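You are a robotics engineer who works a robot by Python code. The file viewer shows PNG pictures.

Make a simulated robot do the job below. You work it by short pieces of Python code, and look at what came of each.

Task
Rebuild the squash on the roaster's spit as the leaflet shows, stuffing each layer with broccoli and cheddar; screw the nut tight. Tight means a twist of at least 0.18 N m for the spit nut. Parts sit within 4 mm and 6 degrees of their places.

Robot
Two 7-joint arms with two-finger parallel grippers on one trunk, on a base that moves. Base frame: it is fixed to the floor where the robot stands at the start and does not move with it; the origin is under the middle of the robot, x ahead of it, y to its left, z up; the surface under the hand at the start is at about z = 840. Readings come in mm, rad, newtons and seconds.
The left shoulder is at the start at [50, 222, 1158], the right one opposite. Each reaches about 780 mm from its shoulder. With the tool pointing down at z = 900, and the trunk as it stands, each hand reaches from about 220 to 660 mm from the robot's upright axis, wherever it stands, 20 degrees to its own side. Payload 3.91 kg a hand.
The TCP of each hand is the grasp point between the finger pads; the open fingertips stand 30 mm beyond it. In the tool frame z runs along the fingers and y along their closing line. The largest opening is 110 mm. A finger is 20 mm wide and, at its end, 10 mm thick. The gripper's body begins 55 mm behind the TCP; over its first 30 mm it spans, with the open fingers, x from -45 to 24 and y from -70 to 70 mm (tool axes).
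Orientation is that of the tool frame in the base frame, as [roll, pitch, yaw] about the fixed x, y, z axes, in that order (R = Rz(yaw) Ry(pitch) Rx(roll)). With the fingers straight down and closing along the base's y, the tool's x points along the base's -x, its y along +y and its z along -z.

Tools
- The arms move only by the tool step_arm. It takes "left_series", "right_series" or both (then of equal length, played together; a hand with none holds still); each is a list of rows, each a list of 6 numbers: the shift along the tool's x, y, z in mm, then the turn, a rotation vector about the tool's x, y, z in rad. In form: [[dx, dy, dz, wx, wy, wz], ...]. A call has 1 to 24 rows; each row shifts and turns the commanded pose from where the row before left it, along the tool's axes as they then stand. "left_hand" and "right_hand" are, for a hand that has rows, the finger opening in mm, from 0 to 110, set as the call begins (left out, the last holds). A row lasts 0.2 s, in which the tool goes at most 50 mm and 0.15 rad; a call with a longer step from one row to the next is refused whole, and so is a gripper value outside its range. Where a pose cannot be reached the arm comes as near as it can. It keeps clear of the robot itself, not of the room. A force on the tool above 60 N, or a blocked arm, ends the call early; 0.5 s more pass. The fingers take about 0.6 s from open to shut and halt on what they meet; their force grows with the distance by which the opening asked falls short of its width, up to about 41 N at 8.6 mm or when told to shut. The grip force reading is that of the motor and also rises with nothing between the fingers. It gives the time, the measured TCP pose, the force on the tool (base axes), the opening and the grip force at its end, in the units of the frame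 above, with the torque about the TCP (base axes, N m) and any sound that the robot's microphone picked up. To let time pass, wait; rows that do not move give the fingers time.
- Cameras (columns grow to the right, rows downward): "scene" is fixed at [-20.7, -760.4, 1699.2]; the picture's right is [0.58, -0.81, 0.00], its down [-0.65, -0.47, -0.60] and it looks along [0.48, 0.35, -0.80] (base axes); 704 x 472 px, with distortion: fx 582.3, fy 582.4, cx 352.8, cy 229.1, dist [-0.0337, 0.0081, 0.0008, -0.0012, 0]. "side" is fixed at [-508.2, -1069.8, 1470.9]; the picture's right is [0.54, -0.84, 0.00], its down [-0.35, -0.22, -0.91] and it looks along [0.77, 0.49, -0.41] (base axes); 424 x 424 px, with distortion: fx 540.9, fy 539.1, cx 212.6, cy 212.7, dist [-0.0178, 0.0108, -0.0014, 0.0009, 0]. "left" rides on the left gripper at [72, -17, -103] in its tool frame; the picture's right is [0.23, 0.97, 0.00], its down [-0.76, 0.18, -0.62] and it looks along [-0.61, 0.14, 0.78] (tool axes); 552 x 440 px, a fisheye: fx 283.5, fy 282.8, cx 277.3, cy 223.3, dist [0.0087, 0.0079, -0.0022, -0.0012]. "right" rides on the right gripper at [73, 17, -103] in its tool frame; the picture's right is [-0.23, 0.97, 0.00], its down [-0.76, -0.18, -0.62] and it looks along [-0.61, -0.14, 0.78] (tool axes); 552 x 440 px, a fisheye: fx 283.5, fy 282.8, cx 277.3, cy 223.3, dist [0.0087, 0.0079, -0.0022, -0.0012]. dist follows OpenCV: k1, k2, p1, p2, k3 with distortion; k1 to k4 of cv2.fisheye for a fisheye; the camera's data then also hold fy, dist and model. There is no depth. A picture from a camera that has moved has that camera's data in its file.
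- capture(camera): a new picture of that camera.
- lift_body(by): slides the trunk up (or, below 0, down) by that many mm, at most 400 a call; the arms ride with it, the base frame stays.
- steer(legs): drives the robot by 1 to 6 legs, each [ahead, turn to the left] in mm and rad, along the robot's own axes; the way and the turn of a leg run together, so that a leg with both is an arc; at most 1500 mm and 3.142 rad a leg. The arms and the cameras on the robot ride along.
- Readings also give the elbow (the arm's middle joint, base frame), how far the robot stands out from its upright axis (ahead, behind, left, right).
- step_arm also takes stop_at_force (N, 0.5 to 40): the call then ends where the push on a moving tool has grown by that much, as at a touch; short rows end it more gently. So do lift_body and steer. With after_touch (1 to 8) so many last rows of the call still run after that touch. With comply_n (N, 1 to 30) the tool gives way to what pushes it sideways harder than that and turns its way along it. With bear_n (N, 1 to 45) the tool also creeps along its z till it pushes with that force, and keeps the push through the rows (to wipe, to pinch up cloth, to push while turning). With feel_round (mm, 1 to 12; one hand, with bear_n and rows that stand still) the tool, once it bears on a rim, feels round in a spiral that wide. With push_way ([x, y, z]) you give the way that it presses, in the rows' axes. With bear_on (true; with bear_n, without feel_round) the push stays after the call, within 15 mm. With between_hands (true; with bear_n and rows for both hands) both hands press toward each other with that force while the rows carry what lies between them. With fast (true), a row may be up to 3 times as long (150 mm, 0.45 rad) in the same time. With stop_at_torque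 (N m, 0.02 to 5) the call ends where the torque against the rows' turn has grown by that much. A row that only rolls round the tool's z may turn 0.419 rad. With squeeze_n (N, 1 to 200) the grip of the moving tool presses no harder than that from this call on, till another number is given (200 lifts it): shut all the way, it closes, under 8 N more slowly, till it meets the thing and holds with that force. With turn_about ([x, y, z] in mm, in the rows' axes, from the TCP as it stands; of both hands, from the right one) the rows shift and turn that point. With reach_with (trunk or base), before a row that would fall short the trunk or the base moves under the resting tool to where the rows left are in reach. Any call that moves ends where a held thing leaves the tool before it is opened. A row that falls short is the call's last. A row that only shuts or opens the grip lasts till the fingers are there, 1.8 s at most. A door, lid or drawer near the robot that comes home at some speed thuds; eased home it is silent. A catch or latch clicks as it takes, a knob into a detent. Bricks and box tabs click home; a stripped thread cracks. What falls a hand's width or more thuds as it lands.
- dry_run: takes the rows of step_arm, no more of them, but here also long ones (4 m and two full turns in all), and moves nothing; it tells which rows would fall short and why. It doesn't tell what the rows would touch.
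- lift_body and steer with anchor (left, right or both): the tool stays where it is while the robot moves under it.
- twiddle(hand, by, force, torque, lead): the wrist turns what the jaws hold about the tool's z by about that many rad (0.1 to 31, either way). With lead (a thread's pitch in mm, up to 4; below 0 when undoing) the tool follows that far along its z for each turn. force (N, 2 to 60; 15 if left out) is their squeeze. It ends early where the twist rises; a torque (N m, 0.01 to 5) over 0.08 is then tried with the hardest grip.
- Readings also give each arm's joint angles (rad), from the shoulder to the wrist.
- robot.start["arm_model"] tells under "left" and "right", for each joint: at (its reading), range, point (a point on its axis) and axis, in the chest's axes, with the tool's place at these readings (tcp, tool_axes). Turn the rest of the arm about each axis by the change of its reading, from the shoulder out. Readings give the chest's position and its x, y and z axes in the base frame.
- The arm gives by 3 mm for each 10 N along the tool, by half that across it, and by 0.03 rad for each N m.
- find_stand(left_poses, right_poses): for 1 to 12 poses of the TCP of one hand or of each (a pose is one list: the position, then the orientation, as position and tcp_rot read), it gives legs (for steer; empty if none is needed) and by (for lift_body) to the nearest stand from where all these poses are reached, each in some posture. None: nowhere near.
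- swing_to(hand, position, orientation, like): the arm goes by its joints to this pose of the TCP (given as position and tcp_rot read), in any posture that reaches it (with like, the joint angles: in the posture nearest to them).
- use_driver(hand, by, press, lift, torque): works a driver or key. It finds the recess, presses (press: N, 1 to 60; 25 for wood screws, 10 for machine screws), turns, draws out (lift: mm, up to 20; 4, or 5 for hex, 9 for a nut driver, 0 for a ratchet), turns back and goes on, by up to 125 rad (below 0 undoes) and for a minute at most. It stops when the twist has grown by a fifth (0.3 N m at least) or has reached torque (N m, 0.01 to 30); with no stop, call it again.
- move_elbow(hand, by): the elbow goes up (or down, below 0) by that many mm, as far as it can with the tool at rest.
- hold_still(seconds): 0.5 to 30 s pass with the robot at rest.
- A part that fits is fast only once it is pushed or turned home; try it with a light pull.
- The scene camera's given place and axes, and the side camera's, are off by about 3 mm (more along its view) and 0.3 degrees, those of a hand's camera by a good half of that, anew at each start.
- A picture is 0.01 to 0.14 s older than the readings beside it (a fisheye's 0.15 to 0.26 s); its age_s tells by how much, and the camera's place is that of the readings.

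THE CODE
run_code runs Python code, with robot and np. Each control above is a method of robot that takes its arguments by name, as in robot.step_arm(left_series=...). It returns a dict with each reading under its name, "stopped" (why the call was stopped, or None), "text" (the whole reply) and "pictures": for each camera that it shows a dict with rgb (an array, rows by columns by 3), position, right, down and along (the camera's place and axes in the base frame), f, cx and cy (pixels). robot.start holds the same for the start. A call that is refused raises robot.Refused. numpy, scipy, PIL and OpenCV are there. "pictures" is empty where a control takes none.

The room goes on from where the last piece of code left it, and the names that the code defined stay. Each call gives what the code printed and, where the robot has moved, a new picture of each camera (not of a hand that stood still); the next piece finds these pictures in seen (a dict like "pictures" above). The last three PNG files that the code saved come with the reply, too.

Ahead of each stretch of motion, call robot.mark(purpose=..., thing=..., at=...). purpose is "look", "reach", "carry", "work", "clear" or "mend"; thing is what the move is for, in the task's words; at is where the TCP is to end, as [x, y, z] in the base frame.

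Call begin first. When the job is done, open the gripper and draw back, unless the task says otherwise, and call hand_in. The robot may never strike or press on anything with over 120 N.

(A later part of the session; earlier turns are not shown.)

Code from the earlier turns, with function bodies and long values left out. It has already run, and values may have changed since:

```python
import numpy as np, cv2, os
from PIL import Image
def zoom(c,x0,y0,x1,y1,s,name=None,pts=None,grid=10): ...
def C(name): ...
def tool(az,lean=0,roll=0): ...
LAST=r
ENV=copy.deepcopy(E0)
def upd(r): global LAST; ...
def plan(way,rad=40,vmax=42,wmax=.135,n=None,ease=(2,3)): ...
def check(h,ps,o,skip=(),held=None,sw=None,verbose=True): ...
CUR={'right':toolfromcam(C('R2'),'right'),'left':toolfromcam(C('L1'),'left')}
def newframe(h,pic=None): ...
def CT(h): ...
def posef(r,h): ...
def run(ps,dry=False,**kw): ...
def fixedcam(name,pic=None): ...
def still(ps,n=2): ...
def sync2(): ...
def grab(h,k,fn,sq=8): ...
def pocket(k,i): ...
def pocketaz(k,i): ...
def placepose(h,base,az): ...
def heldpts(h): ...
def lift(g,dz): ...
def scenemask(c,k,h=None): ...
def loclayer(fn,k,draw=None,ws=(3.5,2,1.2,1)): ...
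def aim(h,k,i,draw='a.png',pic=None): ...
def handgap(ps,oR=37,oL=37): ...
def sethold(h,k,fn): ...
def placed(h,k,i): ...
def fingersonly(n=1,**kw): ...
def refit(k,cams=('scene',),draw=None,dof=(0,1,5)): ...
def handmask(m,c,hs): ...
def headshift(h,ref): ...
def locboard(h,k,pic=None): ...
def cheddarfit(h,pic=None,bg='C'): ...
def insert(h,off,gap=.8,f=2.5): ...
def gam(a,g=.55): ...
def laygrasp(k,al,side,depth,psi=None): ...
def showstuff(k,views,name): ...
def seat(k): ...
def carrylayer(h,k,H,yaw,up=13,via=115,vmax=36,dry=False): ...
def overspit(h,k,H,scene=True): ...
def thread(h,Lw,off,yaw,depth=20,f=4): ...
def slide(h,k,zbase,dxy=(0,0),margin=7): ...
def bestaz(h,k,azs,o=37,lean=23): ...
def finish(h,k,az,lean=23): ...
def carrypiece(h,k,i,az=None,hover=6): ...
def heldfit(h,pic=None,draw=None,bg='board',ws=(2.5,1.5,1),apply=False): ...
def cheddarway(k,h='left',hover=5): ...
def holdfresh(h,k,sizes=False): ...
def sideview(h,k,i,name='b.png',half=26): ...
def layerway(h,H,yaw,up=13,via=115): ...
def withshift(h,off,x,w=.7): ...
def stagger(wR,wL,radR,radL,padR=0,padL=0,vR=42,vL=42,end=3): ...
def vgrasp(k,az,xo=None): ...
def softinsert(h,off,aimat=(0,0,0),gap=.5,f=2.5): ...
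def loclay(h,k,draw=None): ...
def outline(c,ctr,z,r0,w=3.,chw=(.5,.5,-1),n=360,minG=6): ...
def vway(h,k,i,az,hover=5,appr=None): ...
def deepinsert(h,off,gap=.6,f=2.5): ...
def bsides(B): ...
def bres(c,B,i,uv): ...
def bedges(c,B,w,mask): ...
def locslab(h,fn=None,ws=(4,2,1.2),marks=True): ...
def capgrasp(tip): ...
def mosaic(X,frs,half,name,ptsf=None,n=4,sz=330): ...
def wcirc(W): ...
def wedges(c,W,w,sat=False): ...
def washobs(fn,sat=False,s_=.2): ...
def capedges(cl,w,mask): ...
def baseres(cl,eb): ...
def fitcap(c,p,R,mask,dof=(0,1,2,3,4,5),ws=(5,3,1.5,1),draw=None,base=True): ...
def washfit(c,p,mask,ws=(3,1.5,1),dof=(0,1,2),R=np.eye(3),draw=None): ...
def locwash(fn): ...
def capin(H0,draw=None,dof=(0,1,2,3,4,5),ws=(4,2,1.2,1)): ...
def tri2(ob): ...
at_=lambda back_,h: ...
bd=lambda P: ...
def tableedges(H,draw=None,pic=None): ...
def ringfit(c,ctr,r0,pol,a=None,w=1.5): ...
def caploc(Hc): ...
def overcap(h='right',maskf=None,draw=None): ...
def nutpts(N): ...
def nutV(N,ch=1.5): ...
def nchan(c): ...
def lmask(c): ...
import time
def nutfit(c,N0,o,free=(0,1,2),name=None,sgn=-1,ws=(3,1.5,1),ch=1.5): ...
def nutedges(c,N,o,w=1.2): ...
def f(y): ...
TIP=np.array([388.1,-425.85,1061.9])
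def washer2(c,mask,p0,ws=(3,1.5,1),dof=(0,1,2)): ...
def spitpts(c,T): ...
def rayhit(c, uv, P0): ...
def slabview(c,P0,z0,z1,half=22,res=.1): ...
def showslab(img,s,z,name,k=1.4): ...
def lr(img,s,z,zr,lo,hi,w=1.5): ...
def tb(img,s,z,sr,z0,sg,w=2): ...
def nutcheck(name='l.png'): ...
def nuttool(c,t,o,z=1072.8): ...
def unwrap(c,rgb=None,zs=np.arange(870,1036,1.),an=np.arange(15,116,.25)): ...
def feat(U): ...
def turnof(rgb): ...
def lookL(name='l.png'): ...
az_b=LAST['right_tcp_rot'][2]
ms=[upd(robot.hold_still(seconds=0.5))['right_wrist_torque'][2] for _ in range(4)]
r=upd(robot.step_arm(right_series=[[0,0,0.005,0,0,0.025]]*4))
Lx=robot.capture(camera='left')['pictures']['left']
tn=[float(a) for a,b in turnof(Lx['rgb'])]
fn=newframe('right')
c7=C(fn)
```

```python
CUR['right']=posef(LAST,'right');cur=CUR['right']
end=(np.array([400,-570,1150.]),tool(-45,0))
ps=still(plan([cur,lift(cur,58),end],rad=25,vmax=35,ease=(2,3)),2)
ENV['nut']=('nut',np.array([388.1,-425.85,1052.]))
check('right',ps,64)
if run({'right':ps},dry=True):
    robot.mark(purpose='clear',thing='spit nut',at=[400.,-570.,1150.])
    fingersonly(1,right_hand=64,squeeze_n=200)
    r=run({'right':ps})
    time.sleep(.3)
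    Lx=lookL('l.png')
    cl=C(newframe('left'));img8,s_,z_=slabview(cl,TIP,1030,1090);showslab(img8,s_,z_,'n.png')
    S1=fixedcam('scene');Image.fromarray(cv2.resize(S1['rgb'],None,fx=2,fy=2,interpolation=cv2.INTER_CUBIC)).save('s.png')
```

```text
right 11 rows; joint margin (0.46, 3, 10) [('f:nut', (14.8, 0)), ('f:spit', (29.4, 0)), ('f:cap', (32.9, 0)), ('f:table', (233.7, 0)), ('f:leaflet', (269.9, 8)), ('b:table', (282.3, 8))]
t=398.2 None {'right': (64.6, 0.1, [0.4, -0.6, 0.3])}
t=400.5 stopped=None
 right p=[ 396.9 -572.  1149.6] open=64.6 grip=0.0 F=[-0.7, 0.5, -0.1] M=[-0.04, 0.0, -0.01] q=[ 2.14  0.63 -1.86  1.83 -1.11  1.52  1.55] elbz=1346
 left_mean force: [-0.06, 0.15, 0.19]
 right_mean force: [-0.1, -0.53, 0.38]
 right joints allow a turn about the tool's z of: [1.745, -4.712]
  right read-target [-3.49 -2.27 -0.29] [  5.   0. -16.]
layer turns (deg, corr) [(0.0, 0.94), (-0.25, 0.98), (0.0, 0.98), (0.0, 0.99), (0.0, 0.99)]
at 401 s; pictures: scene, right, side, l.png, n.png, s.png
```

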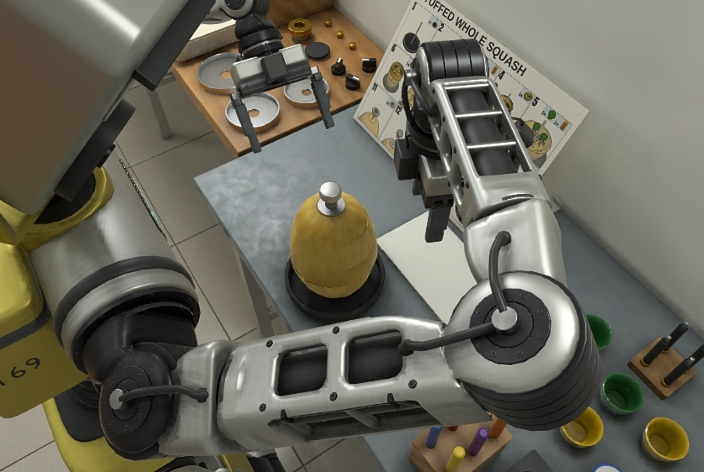

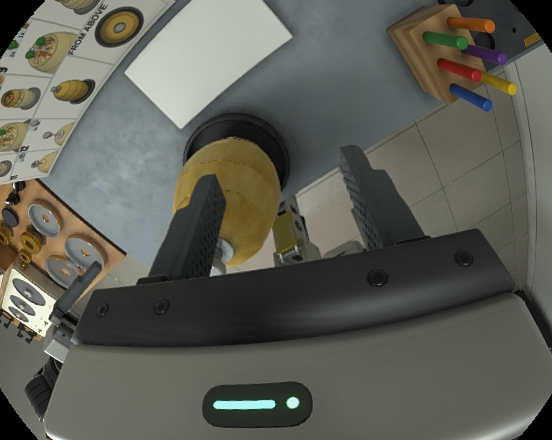

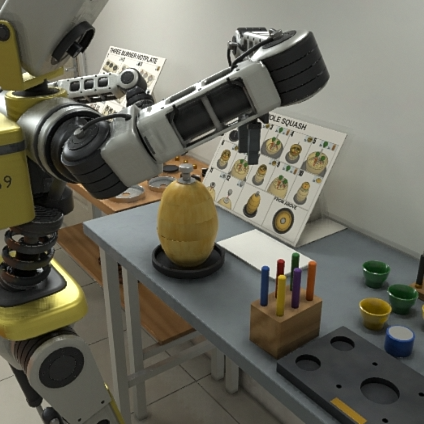

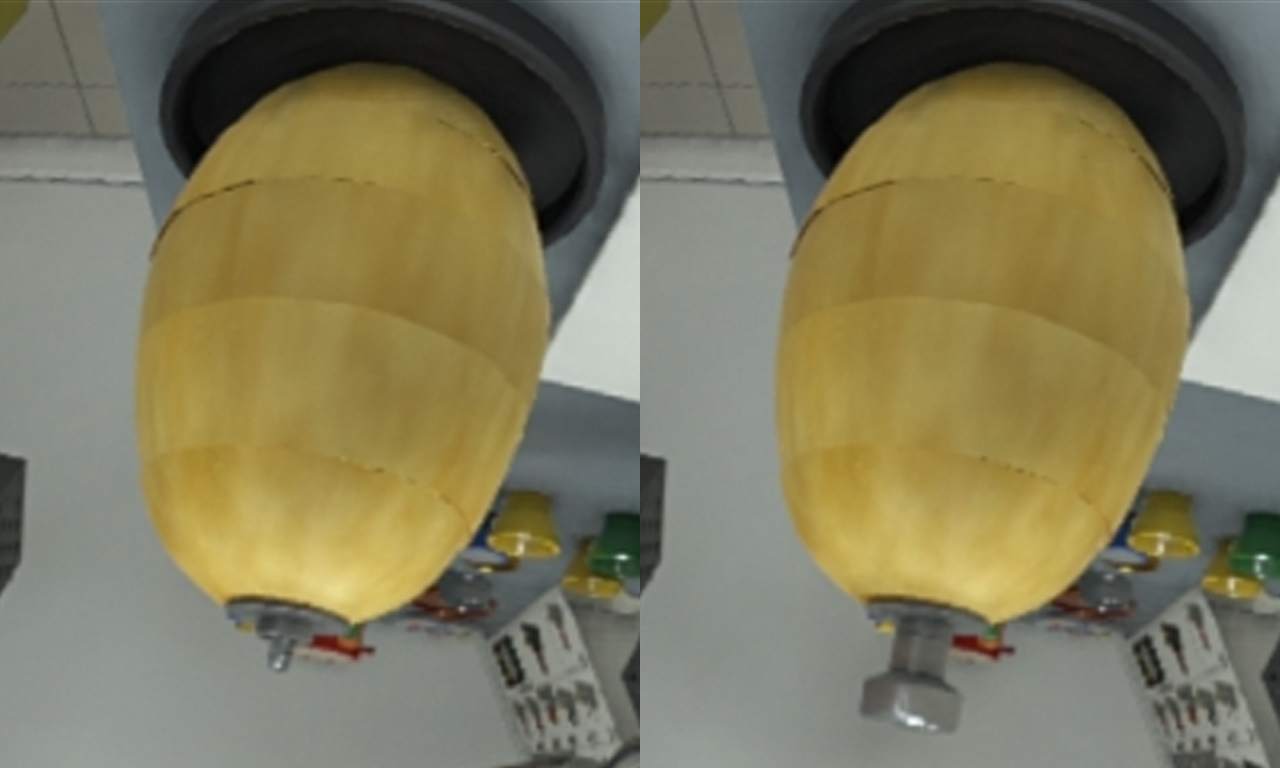

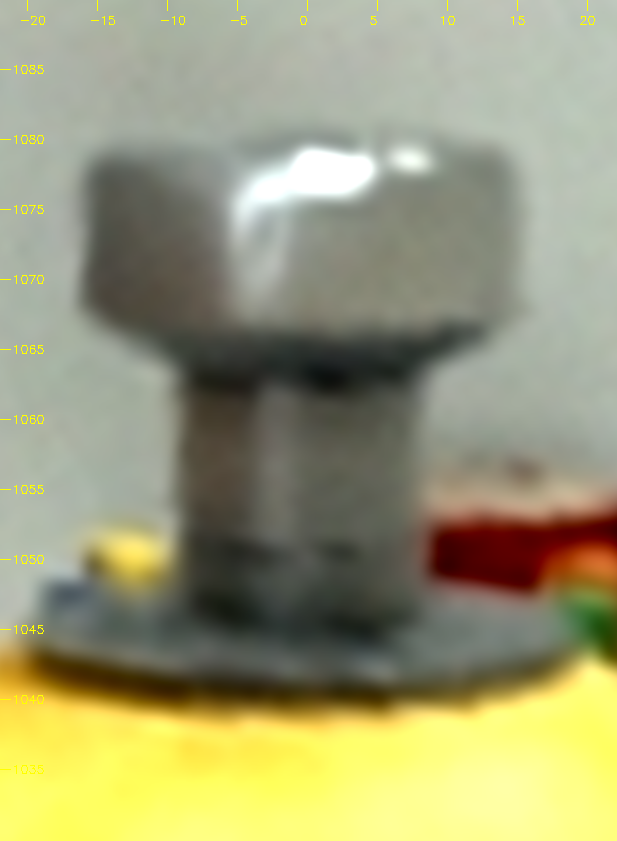

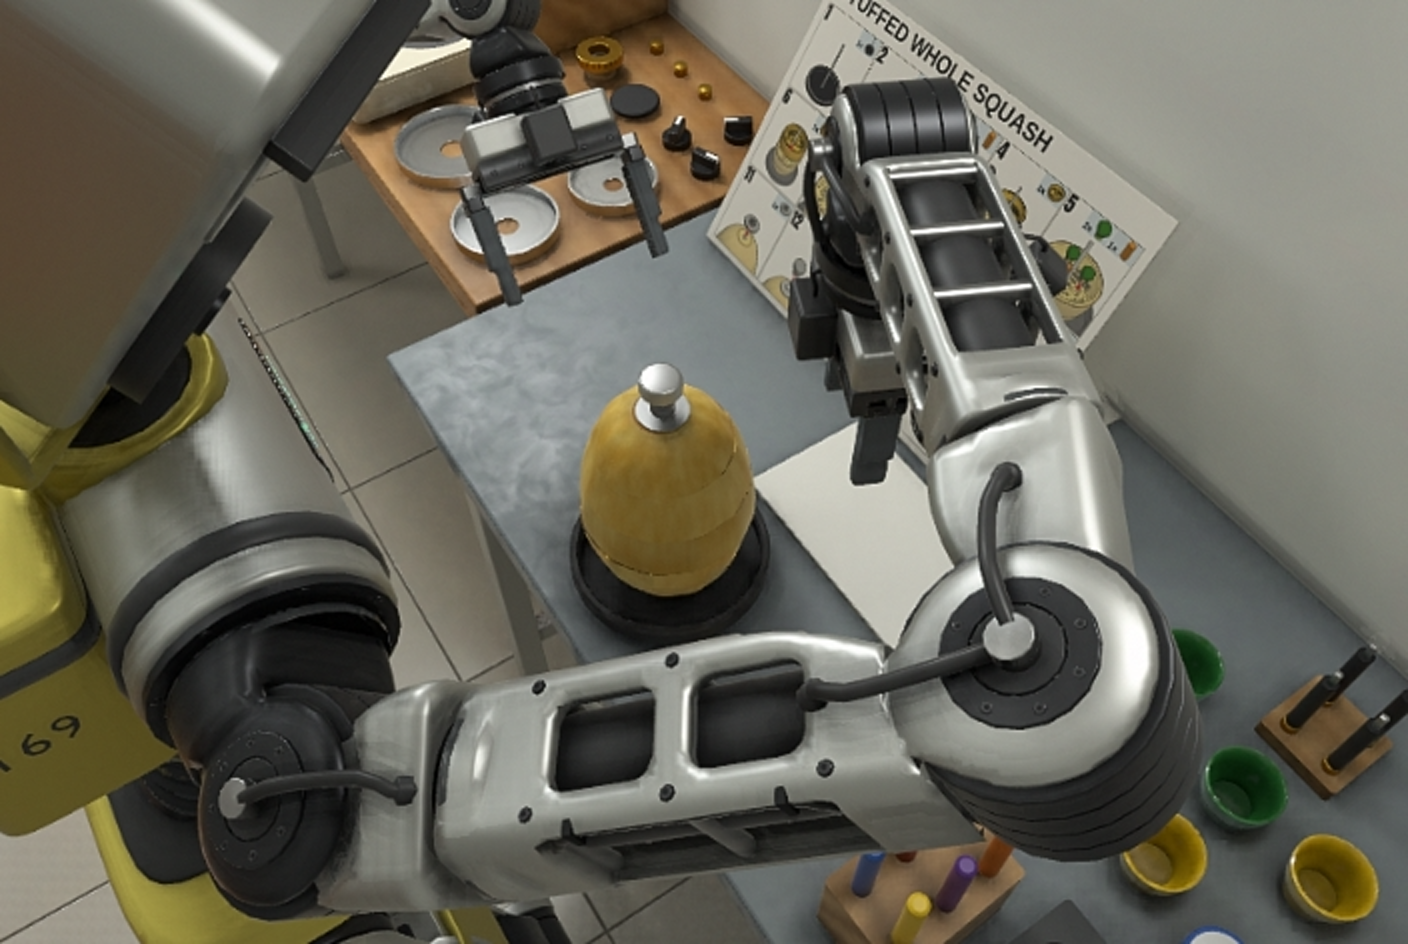

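```python
st=robot.start['pictures']
D1=robot.capture(camera='side')['pictures']['side']
Image.fromarray(cv2.resize(np.hstack([st['side']['rgb'],D1['rgb']]),None,fx=1.8,fy=1.8,interpolation=cv2.INTER_CUBIC)).save('d.png')
Image.fromarray(np.hstack([st['scene']['rgb'],S1['rgb']])).save('s.png')
```

```text
at 401 s; pictures: d.png, s.png
```

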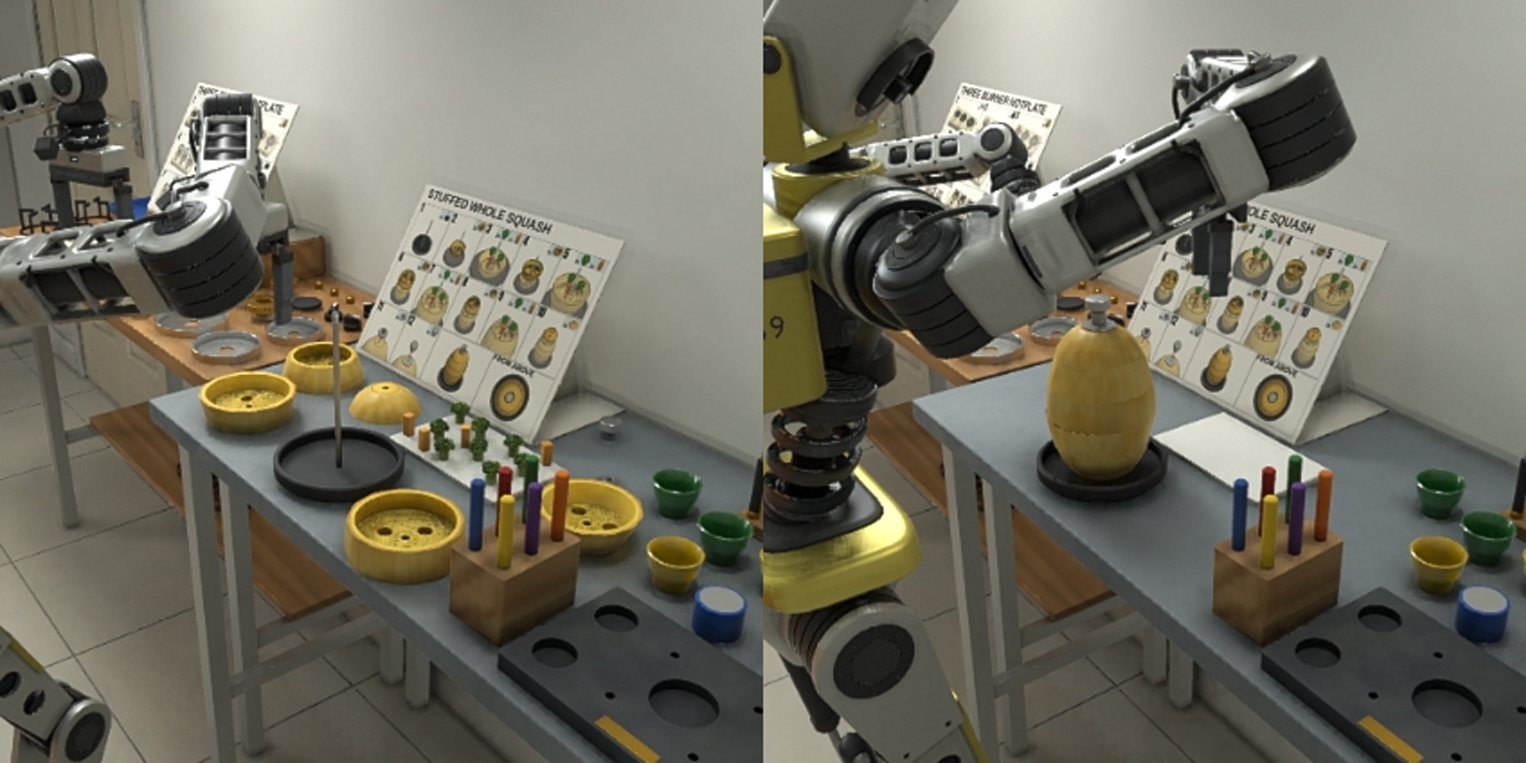

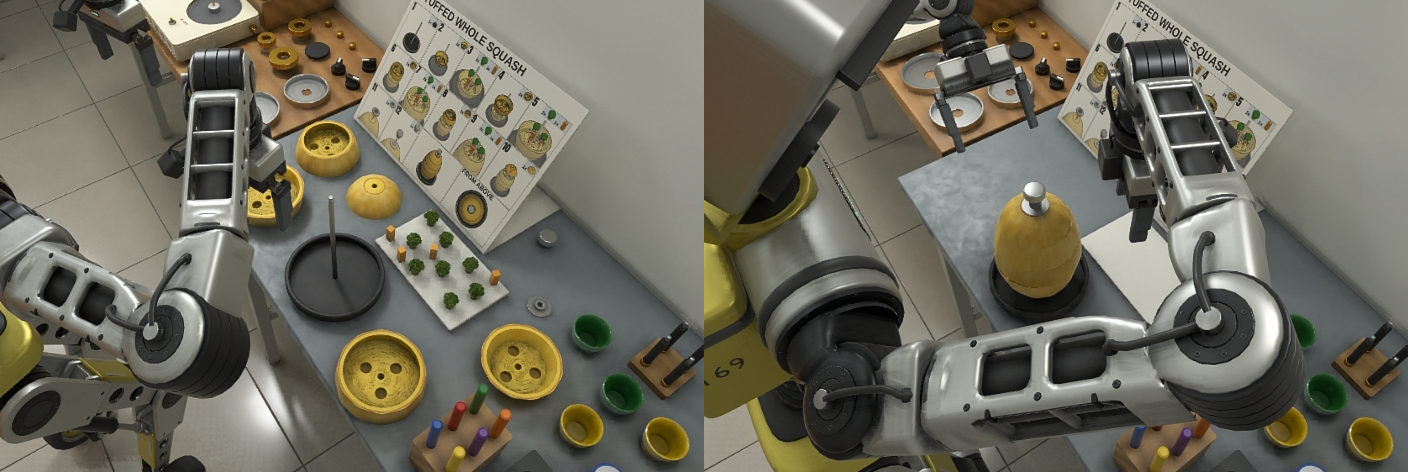

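Request:
hand_in()

```text
Handed in.
```

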